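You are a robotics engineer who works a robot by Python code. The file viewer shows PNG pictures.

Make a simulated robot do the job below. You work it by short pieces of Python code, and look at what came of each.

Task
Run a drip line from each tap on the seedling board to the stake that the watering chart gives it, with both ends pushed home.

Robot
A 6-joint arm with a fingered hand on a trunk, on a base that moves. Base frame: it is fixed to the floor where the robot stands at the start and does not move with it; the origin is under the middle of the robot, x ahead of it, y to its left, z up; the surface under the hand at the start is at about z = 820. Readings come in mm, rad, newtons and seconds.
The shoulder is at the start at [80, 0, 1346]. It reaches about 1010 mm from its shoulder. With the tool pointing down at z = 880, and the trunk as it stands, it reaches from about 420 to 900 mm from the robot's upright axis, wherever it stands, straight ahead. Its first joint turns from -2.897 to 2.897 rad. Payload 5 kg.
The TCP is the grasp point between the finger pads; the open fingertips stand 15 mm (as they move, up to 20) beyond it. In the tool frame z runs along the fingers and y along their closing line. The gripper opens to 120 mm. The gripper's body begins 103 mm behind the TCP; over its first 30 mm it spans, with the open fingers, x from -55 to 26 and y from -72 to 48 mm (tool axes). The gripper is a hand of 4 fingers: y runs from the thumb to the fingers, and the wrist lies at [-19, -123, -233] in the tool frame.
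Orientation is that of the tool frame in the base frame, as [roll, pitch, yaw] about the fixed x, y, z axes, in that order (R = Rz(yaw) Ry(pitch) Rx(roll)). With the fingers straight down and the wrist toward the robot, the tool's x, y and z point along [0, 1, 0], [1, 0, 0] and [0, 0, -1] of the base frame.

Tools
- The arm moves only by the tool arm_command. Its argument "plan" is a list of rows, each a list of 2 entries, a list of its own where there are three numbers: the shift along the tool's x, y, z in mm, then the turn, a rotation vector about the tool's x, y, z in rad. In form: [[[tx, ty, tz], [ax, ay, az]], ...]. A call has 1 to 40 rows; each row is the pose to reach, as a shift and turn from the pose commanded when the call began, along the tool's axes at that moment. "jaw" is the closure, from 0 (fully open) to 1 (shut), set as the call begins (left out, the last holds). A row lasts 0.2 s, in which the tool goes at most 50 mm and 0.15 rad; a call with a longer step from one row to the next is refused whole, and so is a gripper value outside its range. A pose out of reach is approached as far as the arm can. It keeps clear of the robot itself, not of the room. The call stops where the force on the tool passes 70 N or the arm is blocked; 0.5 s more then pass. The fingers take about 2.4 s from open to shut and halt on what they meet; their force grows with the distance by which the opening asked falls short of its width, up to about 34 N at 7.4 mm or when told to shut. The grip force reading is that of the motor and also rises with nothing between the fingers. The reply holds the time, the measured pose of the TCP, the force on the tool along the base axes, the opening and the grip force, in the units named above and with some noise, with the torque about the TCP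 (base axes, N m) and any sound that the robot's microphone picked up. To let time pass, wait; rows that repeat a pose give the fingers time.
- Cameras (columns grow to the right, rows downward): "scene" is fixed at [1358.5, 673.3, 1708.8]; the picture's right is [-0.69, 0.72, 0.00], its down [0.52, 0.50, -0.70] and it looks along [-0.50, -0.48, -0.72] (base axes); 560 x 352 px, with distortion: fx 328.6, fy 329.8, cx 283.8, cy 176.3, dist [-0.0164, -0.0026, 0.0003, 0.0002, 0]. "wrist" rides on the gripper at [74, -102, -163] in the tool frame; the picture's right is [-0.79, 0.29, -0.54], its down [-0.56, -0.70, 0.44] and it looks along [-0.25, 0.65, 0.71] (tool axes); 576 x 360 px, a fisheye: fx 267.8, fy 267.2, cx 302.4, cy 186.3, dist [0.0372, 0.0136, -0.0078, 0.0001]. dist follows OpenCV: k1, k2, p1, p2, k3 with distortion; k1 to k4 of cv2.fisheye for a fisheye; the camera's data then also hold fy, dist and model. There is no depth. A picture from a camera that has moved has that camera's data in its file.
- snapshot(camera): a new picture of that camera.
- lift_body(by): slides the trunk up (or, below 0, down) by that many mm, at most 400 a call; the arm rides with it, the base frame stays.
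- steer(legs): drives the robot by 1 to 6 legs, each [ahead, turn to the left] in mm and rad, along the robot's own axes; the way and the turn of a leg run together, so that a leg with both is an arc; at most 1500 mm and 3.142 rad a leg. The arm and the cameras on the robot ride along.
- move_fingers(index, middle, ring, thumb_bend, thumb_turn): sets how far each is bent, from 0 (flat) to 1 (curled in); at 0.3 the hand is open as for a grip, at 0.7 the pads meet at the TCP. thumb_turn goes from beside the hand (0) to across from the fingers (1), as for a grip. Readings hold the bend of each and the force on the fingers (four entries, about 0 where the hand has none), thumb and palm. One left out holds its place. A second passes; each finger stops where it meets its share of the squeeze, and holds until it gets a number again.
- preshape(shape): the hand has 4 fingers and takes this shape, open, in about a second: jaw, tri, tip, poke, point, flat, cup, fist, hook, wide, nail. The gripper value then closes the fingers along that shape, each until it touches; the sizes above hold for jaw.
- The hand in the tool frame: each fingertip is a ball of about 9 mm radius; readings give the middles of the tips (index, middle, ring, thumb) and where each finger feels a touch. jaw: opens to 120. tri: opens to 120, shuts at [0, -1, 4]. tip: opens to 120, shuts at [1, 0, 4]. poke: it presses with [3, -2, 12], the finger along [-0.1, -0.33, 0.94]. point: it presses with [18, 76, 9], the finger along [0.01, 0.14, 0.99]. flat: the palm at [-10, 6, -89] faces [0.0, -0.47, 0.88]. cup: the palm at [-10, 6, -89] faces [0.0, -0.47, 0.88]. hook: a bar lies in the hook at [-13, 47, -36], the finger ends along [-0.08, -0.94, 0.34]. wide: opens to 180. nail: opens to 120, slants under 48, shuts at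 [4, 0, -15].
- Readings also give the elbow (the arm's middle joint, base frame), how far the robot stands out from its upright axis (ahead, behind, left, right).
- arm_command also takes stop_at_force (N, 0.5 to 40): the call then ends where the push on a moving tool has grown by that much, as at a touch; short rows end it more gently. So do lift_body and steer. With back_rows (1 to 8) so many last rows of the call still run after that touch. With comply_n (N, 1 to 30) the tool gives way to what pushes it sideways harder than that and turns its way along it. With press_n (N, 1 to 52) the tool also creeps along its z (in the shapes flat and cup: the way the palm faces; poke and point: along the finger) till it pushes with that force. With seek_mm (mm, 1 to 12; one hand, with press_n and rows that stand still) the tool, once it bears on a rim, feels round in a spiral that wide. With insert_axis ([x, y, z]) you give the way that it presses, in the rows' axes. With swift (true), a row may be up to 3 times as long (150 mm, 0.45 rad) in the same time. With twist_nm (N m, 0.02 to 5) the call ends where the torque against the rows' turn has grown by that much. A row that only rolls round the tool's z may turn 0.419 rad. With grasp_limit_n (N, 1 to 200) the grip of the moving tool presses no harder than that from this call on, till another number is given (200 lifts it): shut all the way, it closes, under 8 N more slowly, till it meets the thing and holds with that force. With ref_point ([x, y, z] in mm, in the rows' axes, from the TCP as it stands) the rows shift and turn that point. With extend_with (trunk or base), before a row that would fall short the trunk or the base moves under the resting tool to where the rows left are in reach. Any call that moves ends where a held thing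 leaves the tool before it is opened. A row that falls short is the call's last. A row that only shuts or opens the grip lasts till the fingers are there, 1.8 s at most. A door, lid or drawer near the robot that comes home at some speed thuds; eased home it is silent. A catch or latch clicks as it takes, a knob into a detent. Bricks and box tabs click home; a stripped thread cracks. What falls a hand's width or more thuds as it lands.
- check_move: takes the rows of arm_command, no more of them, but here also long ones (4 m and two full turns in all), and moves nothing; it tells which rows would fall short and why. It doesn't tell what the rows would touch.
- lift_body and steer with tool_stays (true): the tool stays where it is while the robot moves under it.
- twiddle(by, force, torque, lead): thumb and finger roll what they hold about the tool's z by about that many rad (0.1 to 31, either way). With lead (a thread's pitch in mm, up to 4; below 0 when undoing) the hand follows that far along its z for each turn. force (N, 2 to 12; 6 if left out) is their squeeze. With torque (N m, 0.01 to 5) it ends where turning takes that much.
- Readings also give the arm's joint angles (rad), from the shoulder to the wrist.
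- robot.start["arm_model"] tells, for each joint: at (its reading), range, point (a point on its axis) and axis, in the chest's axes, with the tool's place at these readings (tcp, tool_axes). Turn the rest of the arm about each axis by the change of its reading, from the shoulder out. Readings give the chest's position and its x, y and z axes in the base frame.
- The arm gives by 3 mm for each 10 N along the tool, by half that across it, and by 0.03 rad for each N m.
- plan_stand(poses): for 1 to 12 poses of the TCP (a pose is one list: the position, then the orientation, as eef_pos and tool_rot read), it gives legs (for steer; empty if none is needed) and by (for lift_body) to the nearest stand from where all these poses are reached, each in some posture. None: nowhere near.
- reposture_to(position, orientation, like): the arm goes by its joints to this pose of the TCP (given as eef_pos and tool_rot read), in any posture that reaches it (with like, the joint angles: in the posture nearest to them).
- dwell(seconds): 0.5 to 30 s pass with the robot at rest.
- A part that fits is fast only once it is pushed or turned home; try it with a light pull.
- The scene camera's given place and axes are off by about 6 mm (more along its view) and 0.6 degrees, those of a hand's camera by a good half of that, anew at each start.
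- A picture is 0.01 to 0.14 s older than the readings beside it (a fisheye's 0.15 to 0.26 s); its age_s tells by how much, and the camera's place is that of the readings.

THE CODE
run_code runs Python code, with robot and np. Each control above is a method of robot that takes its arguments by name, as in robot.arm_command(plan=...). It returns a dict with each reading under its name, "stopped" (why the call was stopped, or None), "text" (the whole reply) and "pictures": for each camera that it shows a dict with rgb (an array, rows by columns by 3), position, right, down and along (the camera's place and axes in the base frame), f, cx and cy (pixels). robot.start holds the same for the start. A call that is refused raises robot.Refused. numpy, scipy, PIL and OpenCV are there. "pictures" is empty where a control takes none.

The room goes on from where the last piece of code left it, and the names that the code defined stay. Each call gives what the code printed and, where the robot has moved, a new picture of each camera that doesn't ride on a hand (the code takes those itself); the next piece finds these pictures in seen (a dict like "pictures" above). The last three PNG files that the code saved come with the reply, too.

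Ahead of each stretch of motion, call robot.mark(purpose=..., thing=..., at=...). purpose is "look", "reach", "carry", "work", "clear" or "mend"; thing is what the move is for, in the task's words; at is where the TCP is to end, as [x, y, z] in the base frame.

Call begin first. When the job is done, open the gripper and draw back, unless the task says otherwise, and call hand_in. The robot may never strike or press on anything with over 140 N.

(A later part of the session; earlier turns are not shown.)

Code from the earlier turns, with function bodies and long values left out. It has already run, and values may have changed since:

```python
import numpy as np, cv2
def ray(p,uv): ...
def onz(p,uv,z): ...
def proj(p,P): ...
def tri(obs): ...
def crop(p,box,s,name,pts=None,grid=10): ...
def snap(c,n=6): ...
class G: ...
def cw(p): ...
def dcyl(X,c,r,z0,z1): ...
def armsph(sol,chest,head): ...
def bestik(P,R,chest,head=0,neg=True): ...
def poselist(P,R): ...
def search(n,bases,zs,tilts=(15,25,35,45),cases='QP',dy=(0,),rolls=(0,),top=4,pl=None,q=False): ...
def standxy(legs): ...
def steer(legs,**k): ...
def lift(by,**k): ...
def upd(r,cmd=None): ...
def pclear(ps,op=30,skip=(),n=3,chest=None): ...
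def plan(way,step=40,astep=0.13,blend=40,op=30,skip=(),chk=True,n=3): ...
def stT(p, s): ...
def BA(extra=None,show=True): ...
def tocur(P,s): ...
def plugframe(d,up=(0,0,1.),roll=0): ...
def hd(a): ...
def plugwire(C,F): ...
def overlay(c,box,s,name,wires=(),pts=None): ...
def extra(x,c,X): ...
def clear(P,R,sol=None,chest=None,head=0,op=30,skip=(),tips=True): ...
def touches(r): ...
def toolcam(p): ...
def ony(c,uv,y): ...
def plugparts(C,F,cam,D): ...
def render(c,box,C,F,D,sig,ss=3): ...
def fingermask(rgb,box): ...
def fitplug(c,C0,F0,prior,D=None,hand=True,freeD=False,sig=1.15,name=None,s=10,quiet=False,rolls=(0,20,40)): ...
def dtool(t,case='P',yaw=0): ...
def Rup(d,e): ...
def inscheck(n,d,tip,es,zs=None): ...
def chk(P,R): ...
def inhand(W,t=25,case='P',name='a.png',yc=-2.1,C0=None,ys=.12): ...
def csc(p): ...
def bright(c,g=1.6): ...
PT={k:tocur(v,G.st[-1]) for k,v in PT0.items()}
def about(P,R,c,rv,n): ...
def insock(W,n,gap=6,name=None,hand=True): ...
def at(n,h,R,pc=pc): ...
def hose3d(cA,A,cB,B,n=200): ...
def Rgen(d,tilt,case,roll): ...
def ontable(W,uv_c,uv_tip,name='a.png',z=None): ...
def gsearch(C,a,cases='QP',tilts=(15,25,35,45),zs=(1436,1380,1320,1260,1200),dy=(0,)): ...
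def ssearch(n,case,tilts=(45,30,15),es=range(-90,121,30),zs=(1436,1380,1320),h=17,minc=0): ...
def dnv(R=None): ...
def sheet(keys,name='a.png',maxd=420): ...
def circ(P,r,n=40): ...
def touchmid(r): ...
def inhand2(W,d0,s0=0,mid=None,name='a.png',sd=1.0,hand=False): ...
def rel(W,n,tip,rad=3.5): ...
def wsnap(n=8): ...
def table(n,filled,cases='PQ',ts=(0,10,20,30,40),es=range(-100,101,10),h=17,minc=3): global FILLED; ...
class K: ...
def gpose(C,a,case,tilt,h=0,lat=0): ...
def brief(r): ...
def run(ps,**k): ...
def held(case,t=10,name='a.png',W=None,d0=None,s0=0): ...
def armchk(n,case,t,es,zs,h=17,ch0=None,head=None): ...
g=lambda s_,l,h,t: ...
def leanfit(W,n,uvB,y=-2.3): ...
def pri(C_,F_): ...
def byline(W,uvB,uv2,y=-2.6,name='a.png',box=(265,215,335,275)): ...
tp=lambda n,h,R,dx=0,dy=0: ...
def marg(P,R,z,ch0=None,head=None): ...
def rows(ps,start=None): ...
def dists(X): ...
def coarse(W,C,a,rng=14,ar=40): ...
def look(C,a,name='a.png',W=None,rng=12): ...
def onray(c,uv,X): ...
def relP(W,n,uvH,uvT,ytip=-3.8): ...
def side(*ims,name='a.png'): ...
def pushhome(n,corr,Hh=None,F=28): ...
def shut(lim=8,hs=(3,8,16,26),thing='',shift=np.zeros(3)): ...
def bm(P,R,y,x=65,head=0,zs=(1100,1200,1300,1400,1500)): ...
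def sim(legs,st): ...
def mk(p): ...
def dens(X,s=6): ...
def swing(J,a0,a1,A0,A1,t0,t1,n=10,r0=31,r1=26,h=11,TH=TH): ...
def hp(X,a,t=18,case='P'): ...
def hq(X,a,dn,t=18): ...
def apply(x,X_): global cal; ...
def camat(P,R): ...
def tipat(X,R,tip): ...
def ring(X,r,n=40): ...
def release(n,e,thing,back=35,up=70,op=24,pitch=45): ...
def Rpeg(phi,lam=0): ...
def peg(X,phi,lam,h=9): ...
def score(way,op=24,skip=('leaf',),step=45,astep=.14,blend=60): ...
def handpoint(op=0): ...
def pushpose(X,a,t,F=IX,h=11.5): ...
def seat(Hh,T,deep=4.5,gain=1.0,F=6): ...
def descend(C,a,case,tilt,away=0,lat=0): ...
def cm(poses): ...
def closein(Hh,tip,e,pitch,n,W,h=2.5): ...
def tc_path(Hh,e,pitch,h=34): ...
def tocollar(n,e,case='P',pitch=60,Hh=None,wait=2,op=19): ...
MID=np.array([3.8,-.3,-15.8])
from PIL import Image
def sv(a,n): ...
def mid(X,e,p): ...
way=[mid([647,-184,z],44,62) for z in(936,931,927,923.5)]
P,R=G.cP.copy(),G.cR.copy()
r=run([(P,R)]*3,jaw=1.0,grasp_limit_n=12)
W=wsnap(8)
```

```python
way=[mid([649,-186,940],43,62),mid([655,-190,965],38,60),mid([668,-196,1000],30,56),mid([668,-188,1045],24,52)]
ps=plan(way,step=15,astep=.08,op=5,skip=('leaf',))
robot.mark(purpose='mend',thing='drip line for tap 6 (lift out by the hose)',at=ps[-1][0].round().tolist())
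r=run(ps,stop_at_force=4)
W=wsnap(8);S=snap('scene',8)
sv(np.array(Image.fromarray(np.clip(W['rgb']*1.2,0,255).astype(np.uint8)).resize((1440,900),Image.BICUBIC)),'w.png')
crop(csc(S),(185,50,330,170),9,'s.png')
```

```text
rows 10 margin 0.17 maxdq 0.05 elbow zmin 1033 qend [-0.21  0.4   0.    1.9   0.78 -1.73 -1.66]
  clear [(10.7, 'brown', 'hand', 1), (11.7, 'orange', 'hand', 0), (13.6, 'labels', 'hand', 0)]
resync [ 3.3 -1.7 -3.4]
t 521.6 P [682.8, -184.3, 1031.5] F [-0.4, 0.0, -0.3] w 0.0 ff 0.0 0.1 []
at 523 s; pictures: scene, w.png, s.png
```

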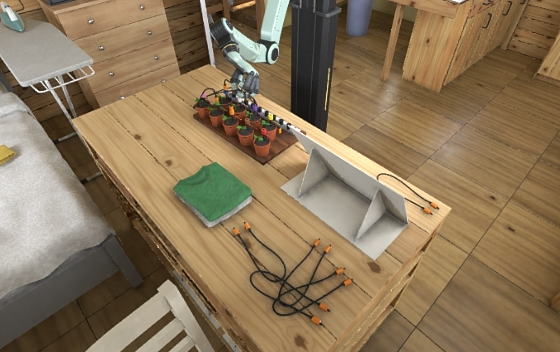

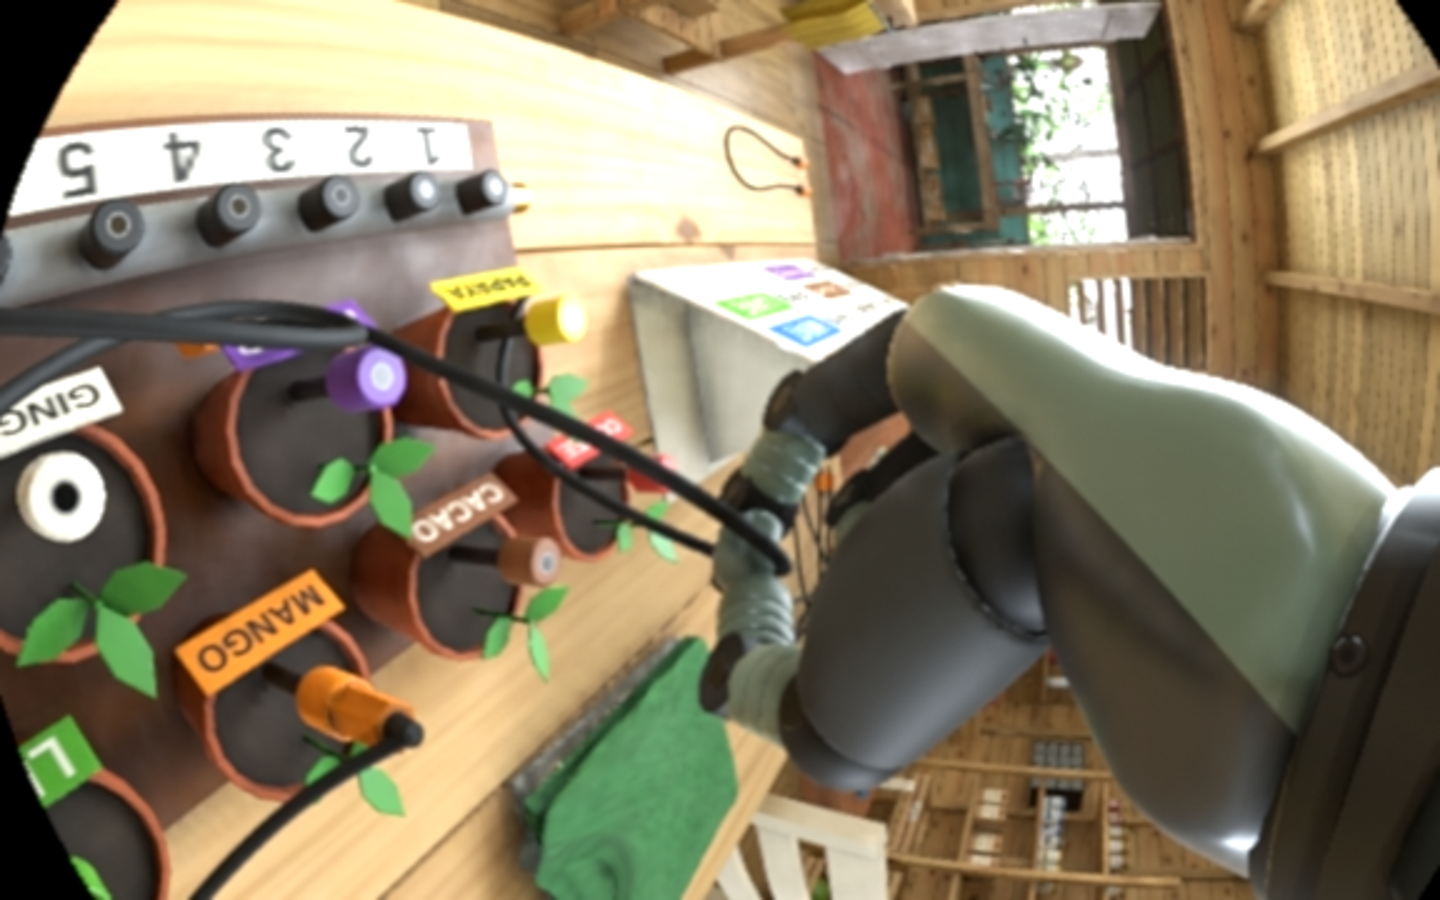

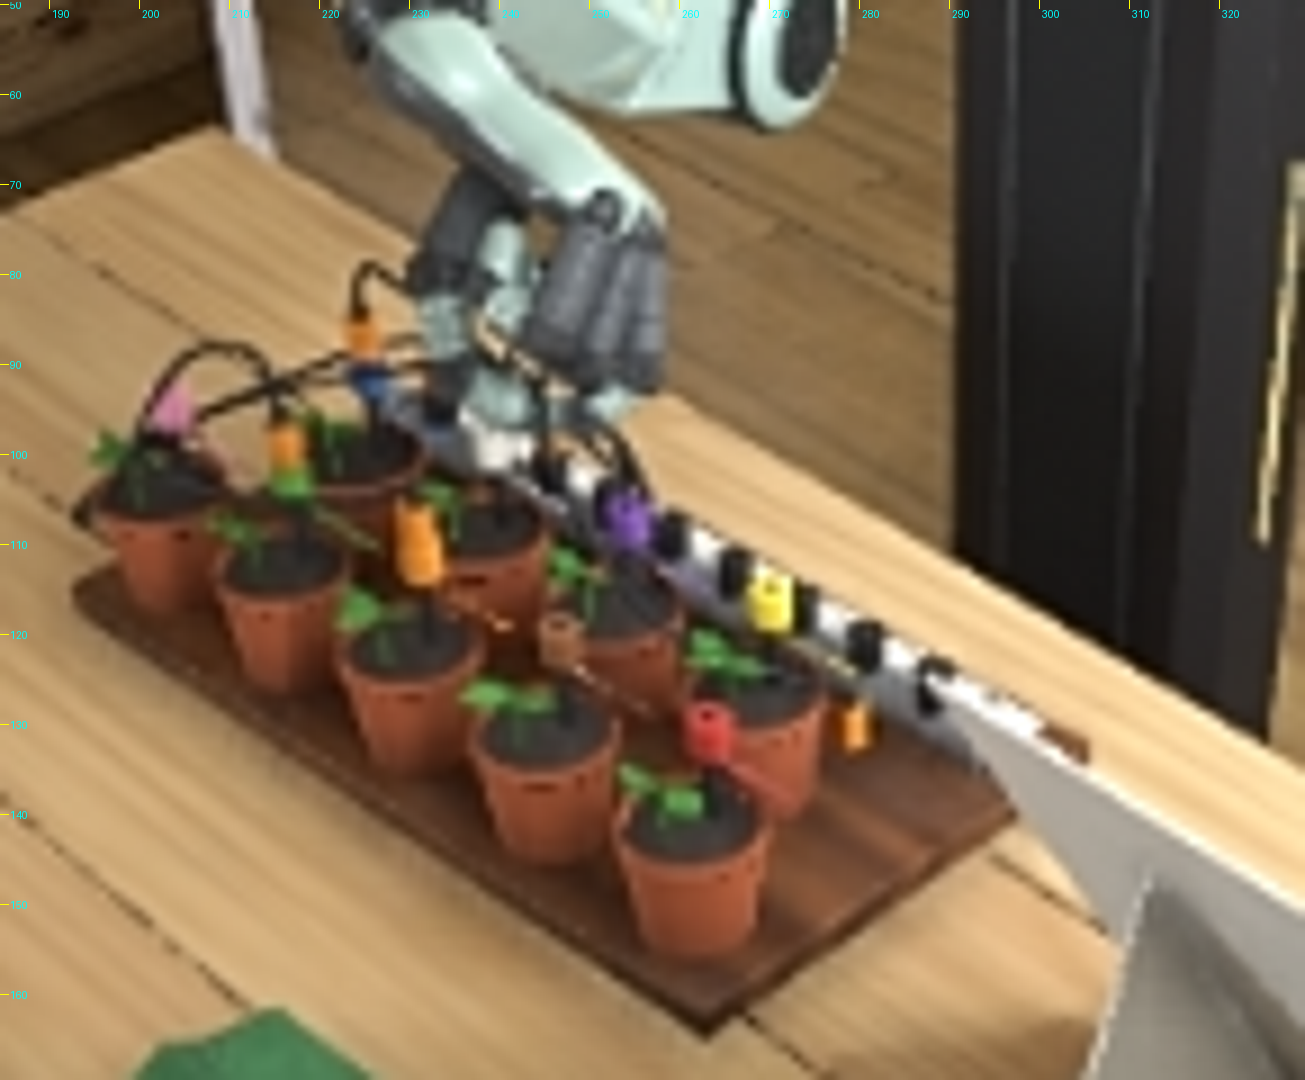

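```python
W=wsnap(14);S=snap('scene',20)
crop(cw(bright(W,1.3)),(160,90,260,190),10,'a.png');crop(cw(bright(W,1.3)),(0,100,180,200),7,'w.png')
crop(csc(S),(250,100,300,145),22,'s.png')
```

```text
at 528 s; pictures: a.png, w.png, s.png
```

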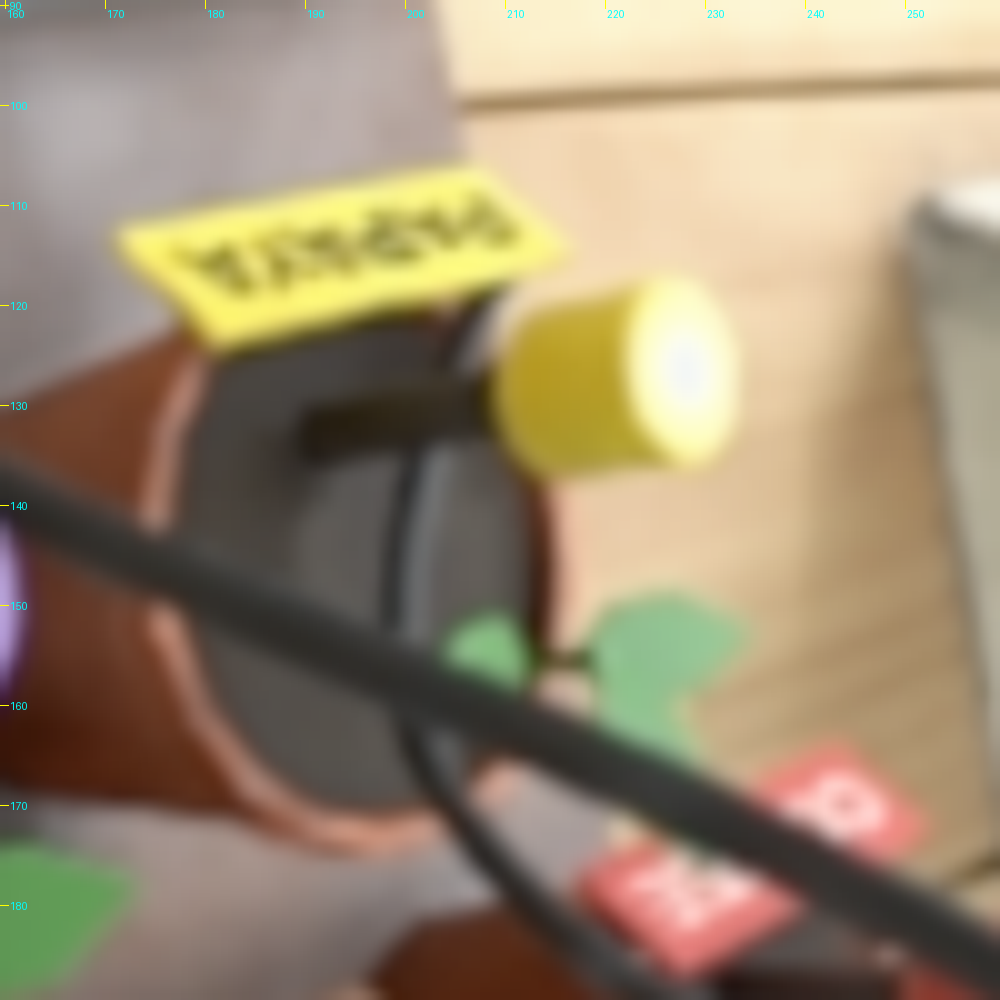

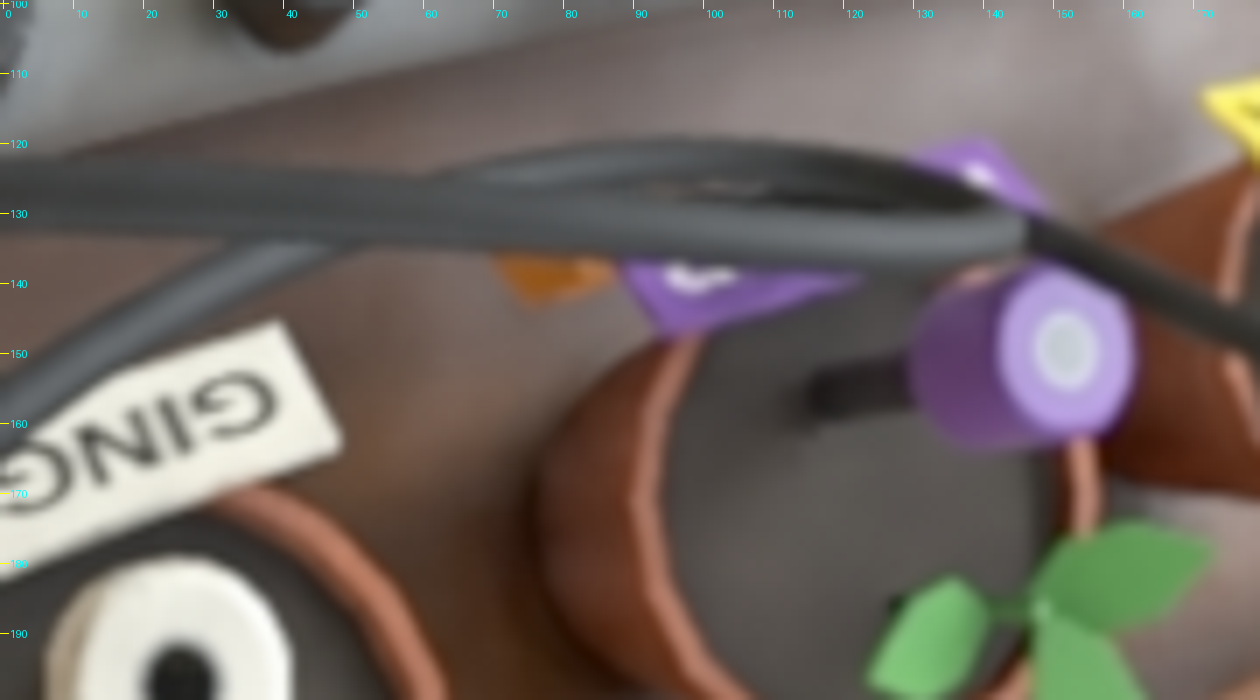

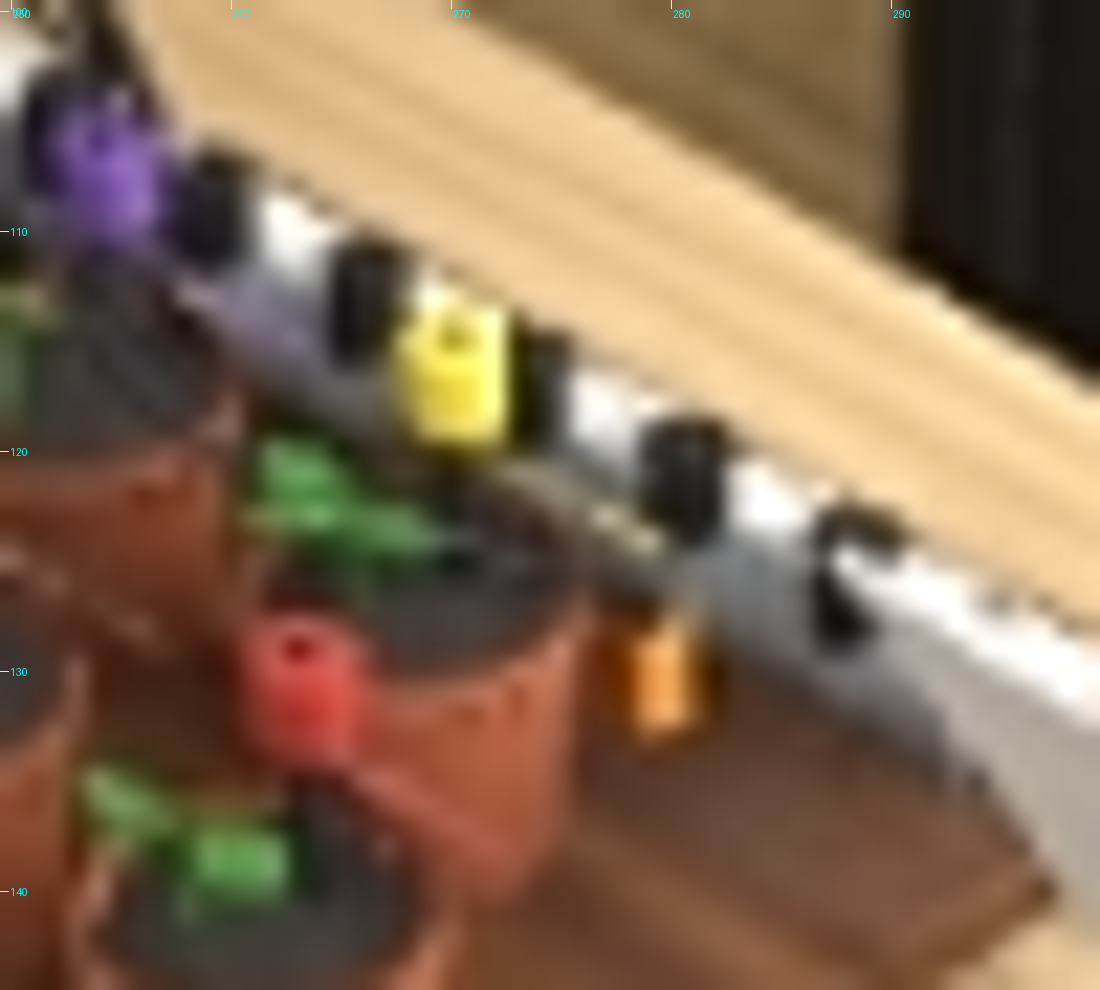

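```python
way=[mid([630,-178,1058],22,50),mid([598,-160,1072],20,48),mid([585,-115,1105],20,46),mid([575,-80,1150],22,42)]
ps=plan(way,step=15,astep=.08,op=5,skip=('leaf',))
robot.mark(purpose='mend',thing='drip line for tap 6 (lift out by the hose)',at=ps[-1][0].round().tolist())
r=run(ps,stop_at_force=3.5)
W=wsnap(8);S=snap('scene',8)
def big(W,n='w.png',g=1.2): Image.fromarray(np.clip(W['rgb']*g,0,255).astype(np.uint8)).resize((1440,900),Image.BICUBIC).save(n)
big(W)
crop(csc(S),(200,30,345,160),8,'s.png')
```

```text
rows 15 margin 0.28 maxdq 0.06 elbow zmin 1014 qend [-0.53  0.4   0.    2.25  0.55 -1.72 -1.37]
  clear [(76.1, 'orange', 'hand', 0), (80.2, 'h_D', 'hand', 0), (90.8, 'brown', 'hand', 0)]
t 534.0 P [619.3, -154.8, 1061.9] F [0.8, 0.0, -2.5] w 0.0 ff 0.0 0.1 [] stopped in row 7: the force on the tool changed by as much as was aske
at 535 s; pictures: scene, w.png, s.png
```

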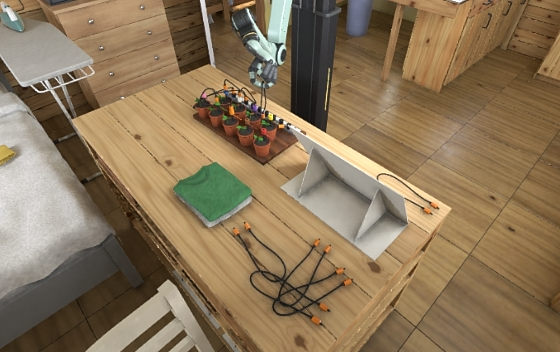

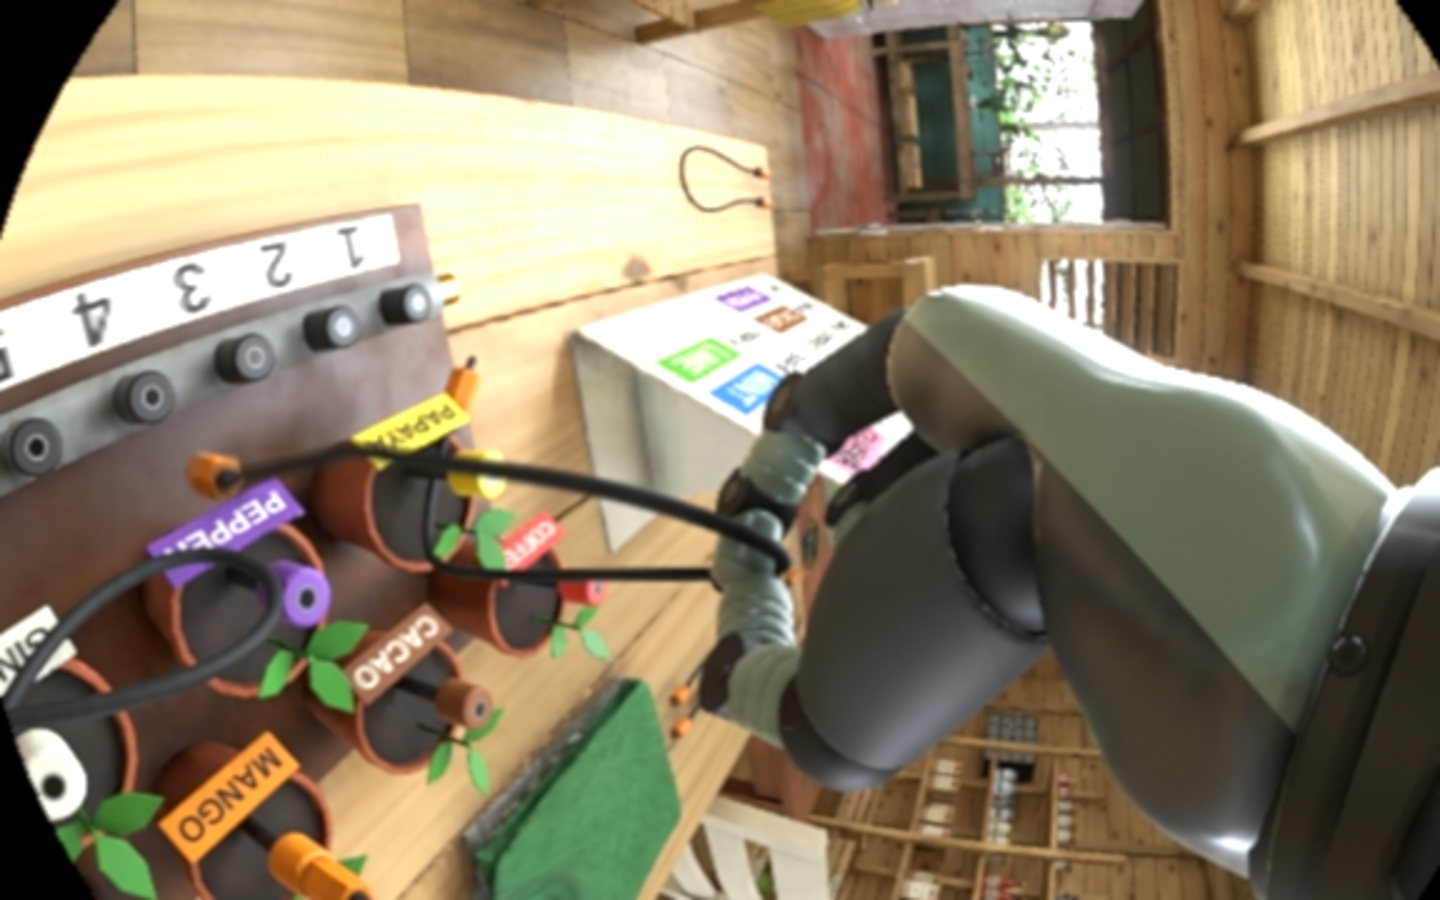

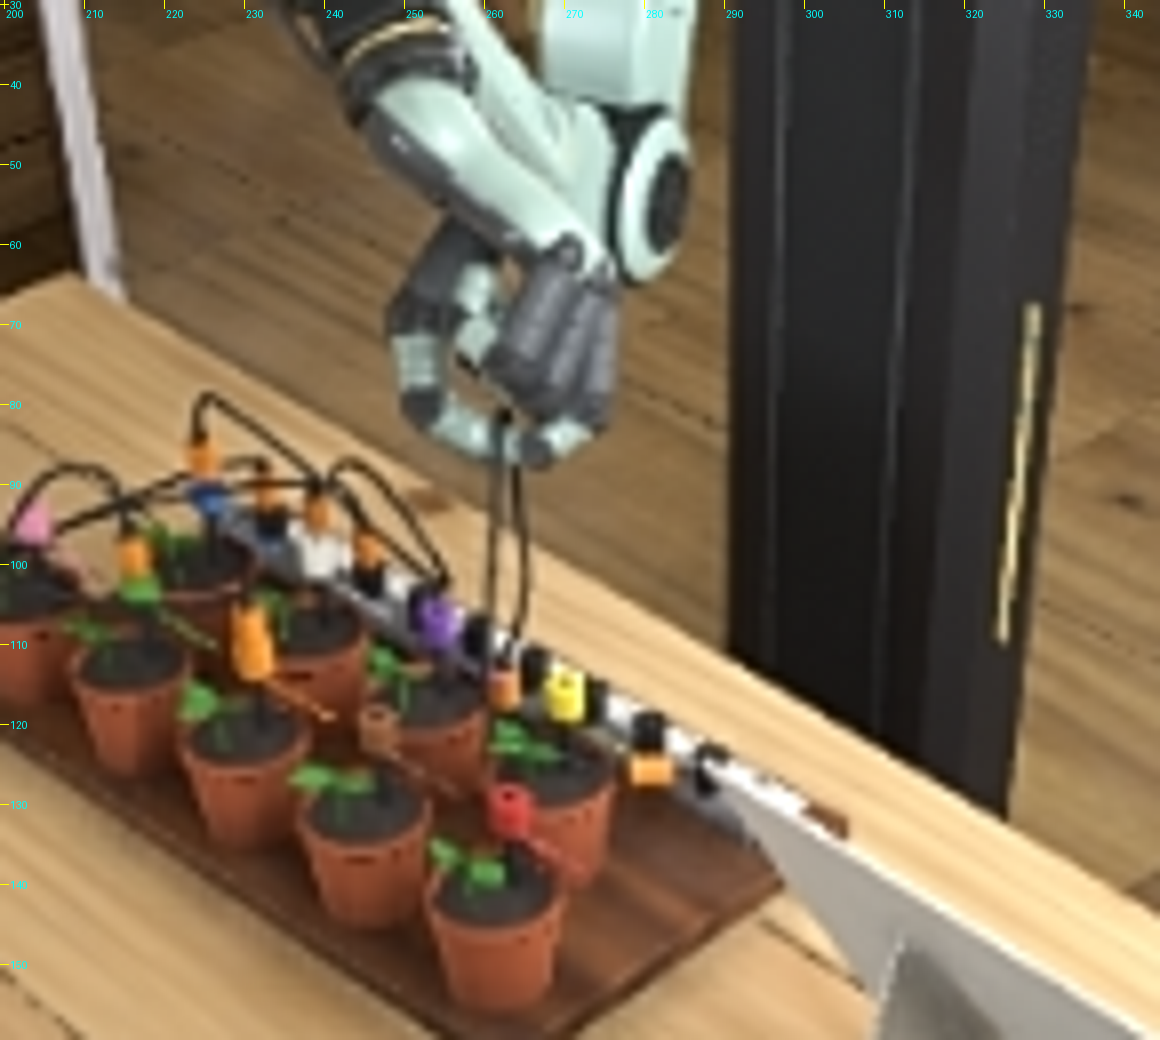

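```python
W2=wsnap(14);S=snap('scene',20)
crop(cw(bright(W2,1.3)),(135,135,235,245),10,'a.png')
crop(csc(S),(255,105,295,140),26,'s.png')
```

```text
at 540 s; pictures: a.png, s.png
```

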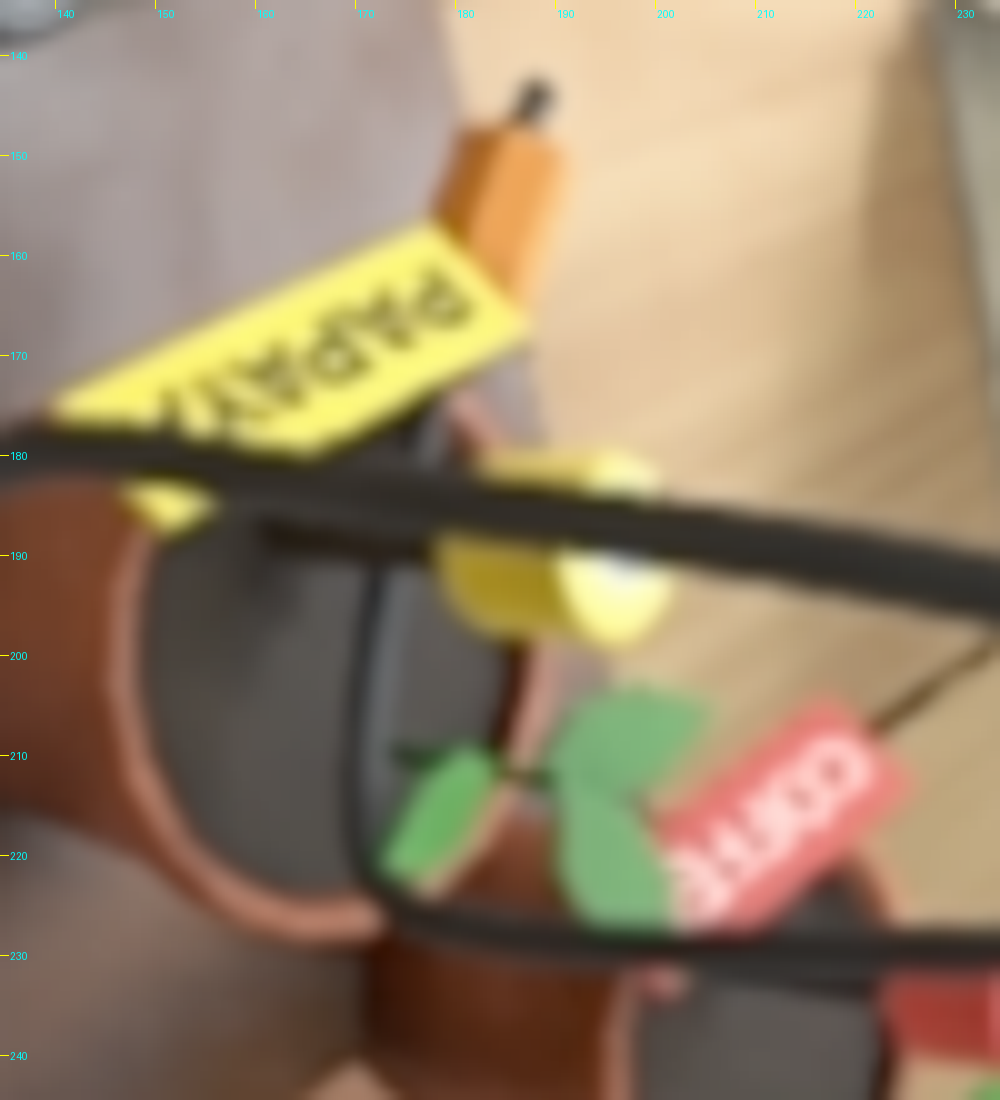

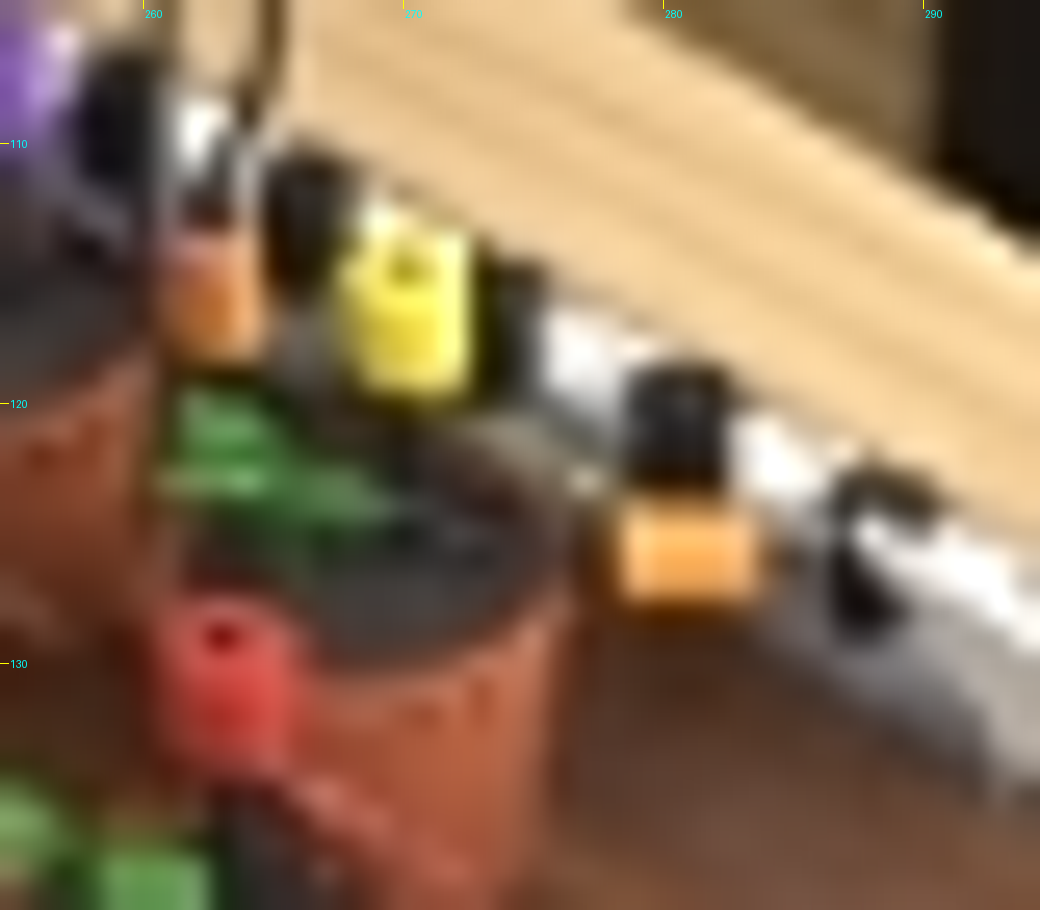

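```python
c2=cw(W2);cS=csc(S)
# earlier wrist view (before this move) is gone from W; use plane assumptions + scene
print('plug far face',tri([(c2,(185.5,148.5)),(cS,(283.3,125.6))]))
print('barb tip',tri([(c2,(188.5,143)),(cS,(285.5,126))]))
print('B1 top',tri([(c2,(90,190)),(cS,(262.3,113.5))]))
for nm,uv in dict(stem_base=(173.5,210),leaf_base=(183,211),stem_top=(190,212),leaf_tip=(173,222)).items():
    o=np.array(c2['position']);d=ray(c2,uv);t=(620.4-o[0])/d[0];print(nm,(o+t*d).round(1))
for uv in[(177,175),(172,192),(170,210),(171,220),(176,226),(190,229),(230,230),(280,230)]:
    print(uv,[onz(c2,uv,z).round().tolist() for z in(896,905,915,930)])
print('label corners',[onz(c2,uv,z).round().tolist() for uv,z in(((178,156.5),891),((187.5,167),908),((139,175),891),((151,188),908))])
print(W2['P']+W2['R']@MID)
```

```text
plug far face (array([564.95, -80.02, 896.42]), [array([ 0.18, -0.46]), array([-0.13,  0.05])])
barb tip (array([560.17, -72.24, 895.72]), [array([ 0.23, -0.56]), array([-0.16,  0.07])])
B1 top (array([ 562.11, -207.93,  893.77]), [array([ 0.13, -0.46]), array([-0.1 ,  0.01])])
stem_base [ 620.4 -132.   906.6]
leaf_base [ 620.4 -131.4  921.6]
stem_top [ 620.4 -131.5  932.6]
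leaf_tip [ 620.4 -153.7  928.5]
(177, 175) [[590.0, -104.0, 896.0], [587.0, -111.0, 905.0], [584.0, -119.0, 915.0], [579.0, -132.0, 930.0]]
(172, 192) [[605.0, -118.0, 896.0], [602.0, -125.0, 905.0], [598.0, -133.0, 915.0], [592.0, -144.0, 930.0]]
(170, 210) [[623.0, -129.0, 896.0], [619.0, -135.0, 905.0], [614.0, -143.0, 915.0], [607.0, -153.0, 930.0]]
(171, 220) [[634.0, -132.0, 896.0], [630.0, -139.0, 905.0], [624.0, -146.0, 915.0], [616.0, -156.0, 930.0]]
(176, 226) [[645.0, -128.0, 896.0], [640.0, -135.0, 905.0], [634.0, -142.0, 915.0], [625.0, -153.0, 930.0]]
(190, 229) [[660.0, -110.0, 896.0], [654.0, -117.0, 905.0], [648.0, -125.0, 915.0], [639.0, -137.0, 930.0]]
(230, 230) [[706.0, -38.0, 896.0], [698.0, -47.0, 905.0], [690.0, -58.0, 915.0], [678.0, -75.0, 930.0]]
(280, 230) [[798.0, 110.0, 896.0], [787.0, 94.0, 905.0], [775.0, 77.0, 915.0], [757.0, 52.0, 930.0]]
label corners [[572.0, -91.0, 891.0], [584.0, -95.0, 908.0], [572.0, -150.0, 891.0], [585.0, -152.0, 908.0]]
[ 608.81 -159.6  1072.02]
at 540 s; pictures: none, as the robot has not moved
```

```python
way=[mid([590,-178,1060],20,48),mid([562,-198,1052],20,48)]
ps=plan(way,step=15,astep=.08,op=5,skip=('leaf',))
robot.mark(purpose='mend',thing='drip line for tap 6 (free it from the leaf)',at=ps[-1][0].round().tolist())
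r=run(ps,stop_at_force=3)
W=wsnap(8);big(W);c=cw(bright(W,1.3));u=proj(c,PT['yellow']-[0,0,30]);crop(c,(u[0]-55,u[1]-55,u[0]+55,u[1]+55),9,'a.png')
```

```text
rows 6 margin 0.27 maxdq 0.03 elbow zmin 996 qend [-0.26  0.14  0.    2.29  0.72 -1.72 -1.54]
  clear [(89.9, 'h_C', 'hand', 5), (99.0, 'table', 'hand', 0), (100.2, 'purple', 'hand', 5)]
t 544.5 P [574.6, -192.5, 1044.1] F [-0.1, 0.0, -2.1] w 0.0 ff 0.0 0.0 []
at 545 s; pictures: scene, w.png, a.png
```

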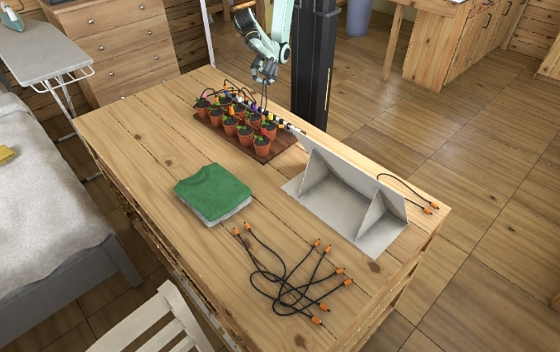

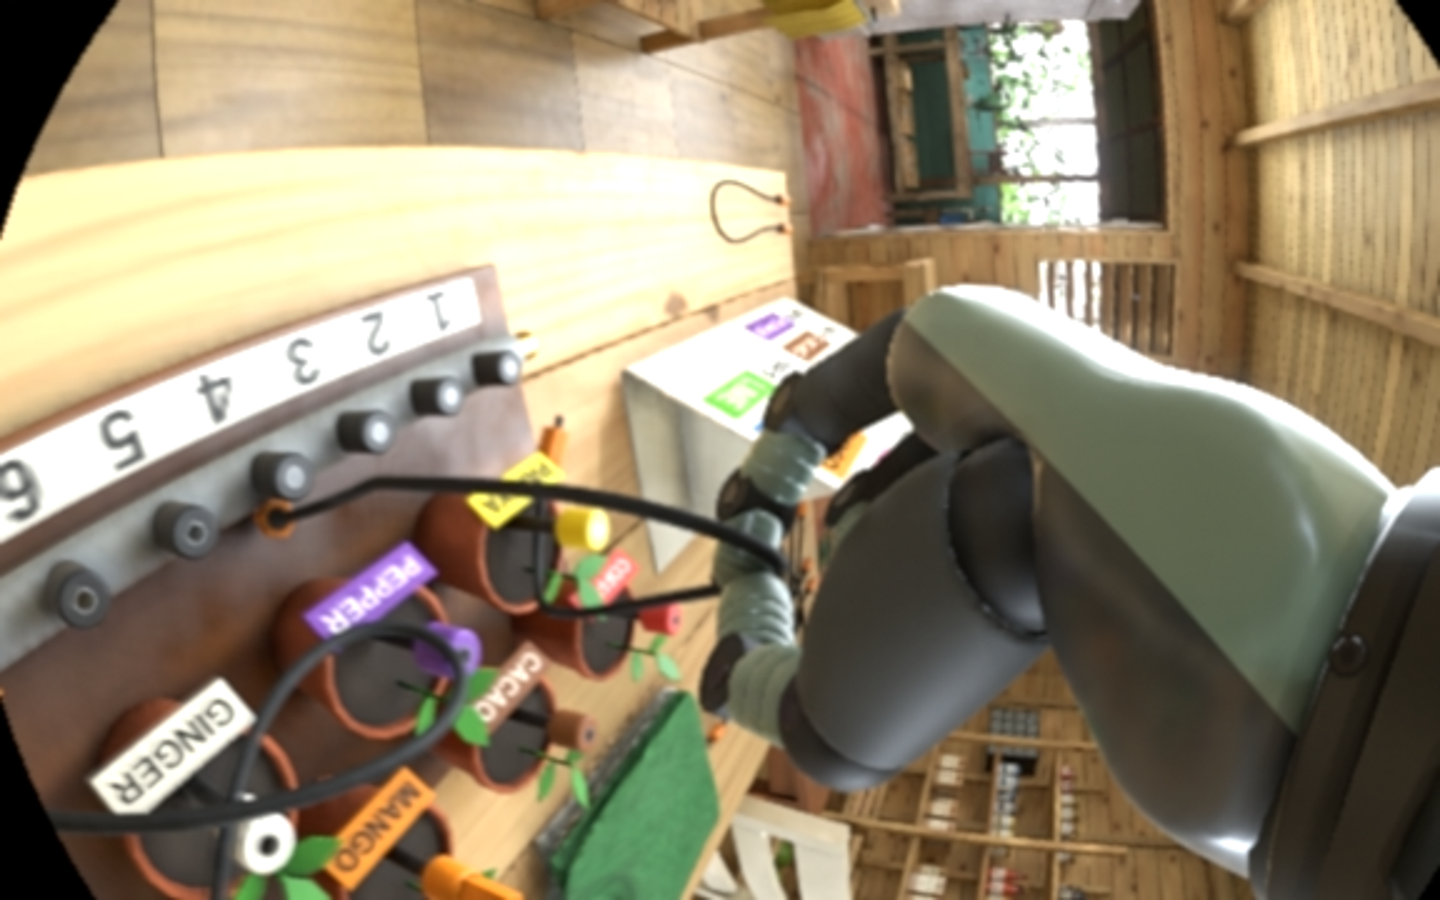

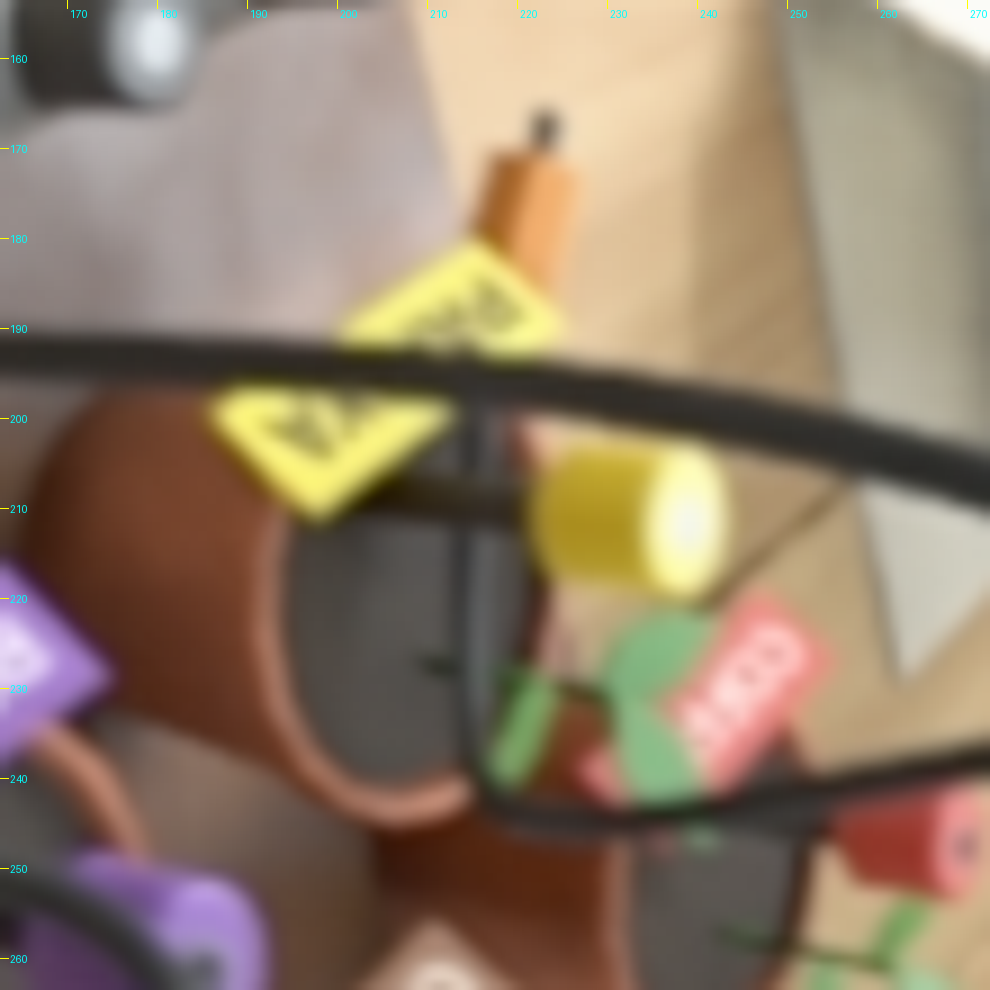

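```python
W=wsnap(14);c=cw(W)
crop(cw(bright(W,1.6)),(200,215,250,255),22,'a.png');crop(cw(bright(W2,1.6)),(160,197,210,237),22,'w.png')
for nm,a,b in(('leaf tip',(173,222),(218,241)),('leaf base',(183,210.5),(223,229.5)),('stem base',(173.5,210),(209.5,227)),('stem top',(190,212),(230.5,231)),('label up',(187.5,167),(225.5,189.5)),('label low',(178,156.5),(215,180)),('barb',(188.3,143),(223,166)),('head',(196.5,189.5),(239,211.5))):
    X,e=tri([(c2,a),(c,b)]);print(nm,X.round(1),np.round(e,1).tolist())
hose3d(c2,[(177,176),(172,193),(170.3,205),(170.3,215),(171.5,222),(175,226),(182,228.5)],c,[(216,197),(214.8,210),(214.8,222),(215,234),(216,240),(219,243.7),(226,245),(240,244)])
```

```text
leaf tip [ 627.  -144.2  915.8] [[0.2, -0.5], [-0.2, 0.4]]
leaf base [ 629.7 -115.9  902.6] [[0.1, -0.2], [-0.1, 0.2]]
stem base [643.5 -96.6 859.1] [[0.1, -0.2], [-0.1, 0.2]]
stem top [ 629.6 -117.   915.6] [[0.1, -0.2], [-0.1, 0.2]]
label up [586.3 -86.5 899. ] [[0.2, -0.4], [-0.2, 0.4]]
label low [574.4 -82.4 881.6] [[0.0, -0.1], [-0.0, 0.1]]
barb [563.7 -58.1 880.4] [[0.2, -0.4], [-0.2, 0.3]]
head [ 601.  -114.9  935.1] [[0.4, -0.7], [-0.3, 0.6]]
[177. 176.] [(np.float64(0.1), [593.0, -99.0, 890.0])]
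[172. 193.] [(np.float64(1.4), [603.0, -126.0, 905.0])]
[170.3 205. ] [(np.float64(2.4), [611.0, -138.0, 912.0])]
[170.3 215. ] [(np.float64(3.3), [619.0, -144.0, 914.0]), (np.float64(6.6), [583.0, -196.0, 987.0])]
[171.5 222. ] [(np.float64(4.7), [622.0, -152.0, 924.0]), (np.float64(5.3), [614.0, -163.0, 939.0])]
[175. 226.] []
[182.  228.5] []
at 547 s; pictures: a.png, w.png
```

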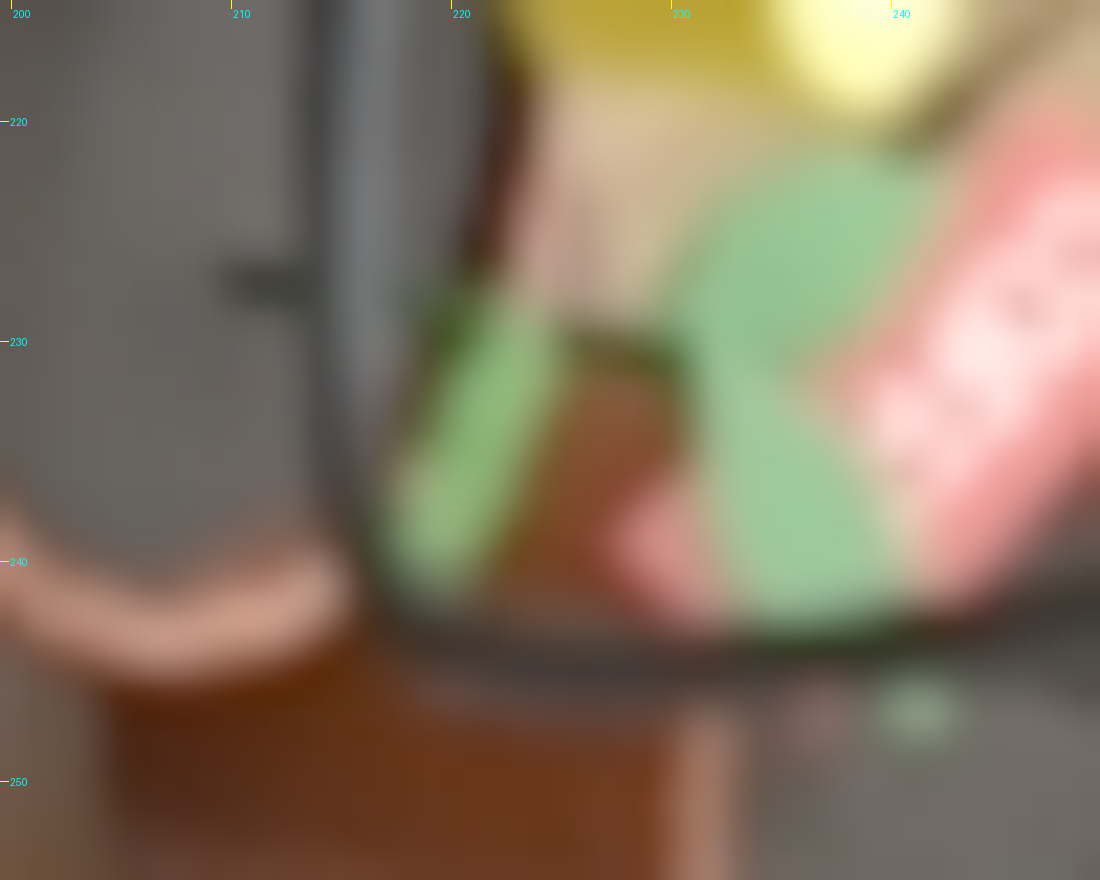

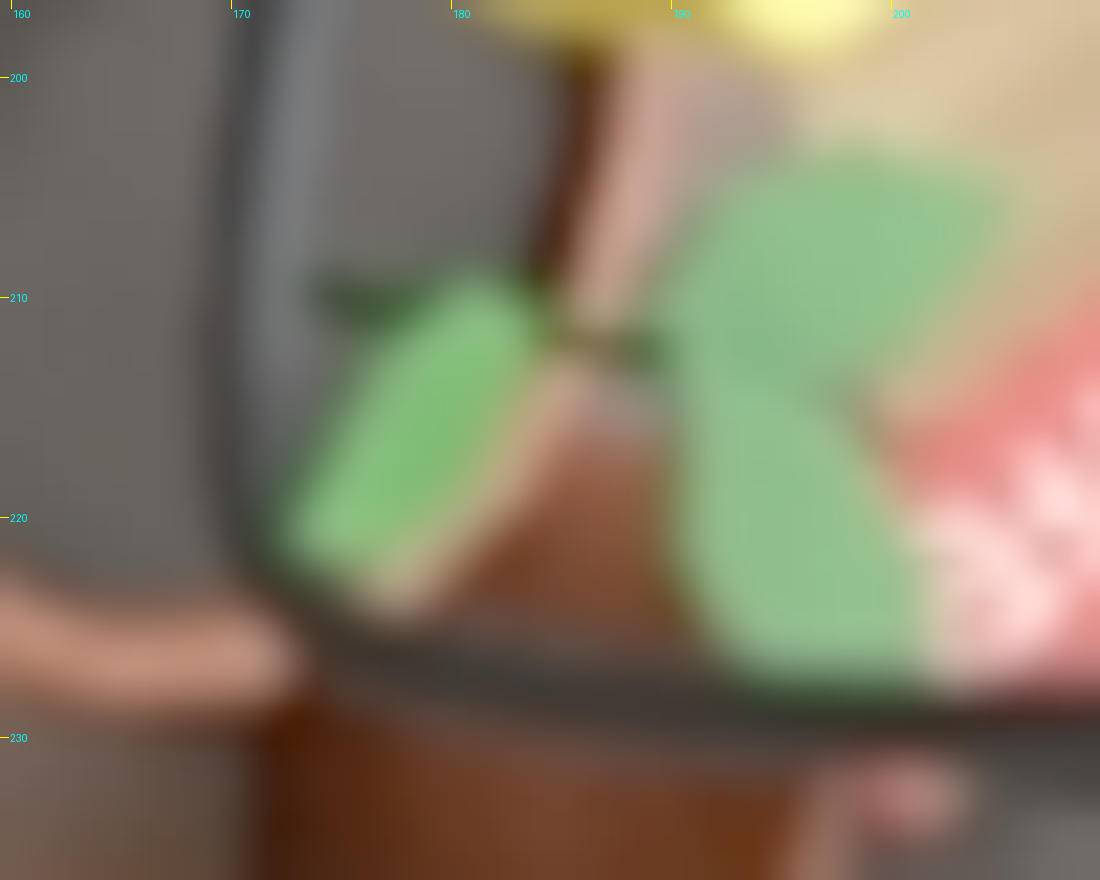

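```python
S=snap('scene',40);cS=csc(S)
crop(csc(bright(S,1.5)),(250,95,290,135),26,'s.png')
for uv in[(214.8,210),(214.8,222),(215,234),(216,240),(219,243.7),(226,245),(240,244),(260,240),(285,237)]:
    o=np.array(c['position']);d=ray(c,uv)
    print(uv,[(round(z),proj(cS,o+d*(z-o[2])/d[2]).round(1).tolist()) for z in(900,915,930,960,1000)])
print(proj(cS,np.array([[620,-125,892],[620,-125,928],[620,-154,925],[620,-97,935],[648,-125,930],PT['yellow']])).round(1))
```

```text
(214.8, 210) [(900, [270.7, 124.9]), (915, [269.7, 119.4]), (930, [268.6, 113.8]), (960, [266.5, 102.8]), (1000, [263.7, 88.2])]
(214.8, 222) [(900, [267.3, 125.8]), (915, [266.4, 120.2]), (930, [265.6, 114.5]), (960, [264.0, 103.4]), (1000, [261.8, 88.6])]
(215, 234) [(900, [263.7, 126.7]), (915, [263.2, 121.0]), (930, [262.6, 115.3]), (960, [261.4, 104.0]), (1000, [259.9, 89.0])]
(216, 240) [(900, [262.0, 127.4]), (915, [261.6, 121.7]), (930, [261.1, 115.9]), (960, [260.2, 104.5]), (1000, [259.0, 89.3])]
(219, 243.7) [(900, [261.1, 128.6]), (915, [260.7, 122.7]), (930, [260.3, 116.9]), (960, [259.5, 105.2]), (1000, [258.5, 89.9])]
(226, 245) [(900, [261.3, 131.0]), (915, [260.9, 124.9]), (930, [260.5, 118.8]), (960, [259.6, 106.8]), (1000, [258.6, 91.0])]
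(240, 244) [(900, [262.9, 136.2]), (915, [262.4, 129.6]), (930, [261.8, 123.1]), (960, [260.8, 110.2]), (1000, [259.4, 93.3])]
(260, 240) [(900, [266.9, 145.3]), (915, [266.0, 137.9]), (930, [265.2, 130.5]), (960, [263.5, 116.1]), (1000, [261.4, 97.4])]
(285, 237) [(900, [273.0, 162.4]), (915, [271.7, 153.3]), (930, [270.3, 144.3]), (960, [267.7, 126.8]), (1000, [264.4, 104.7])]
[[266.  127.9]
 [265.6 120.7]
 [260.7 118.4]
 [270.5 122.1]
 [260.6 123.3]
 [270.2 114.6]]
at 550 s; pictures: s.png
```

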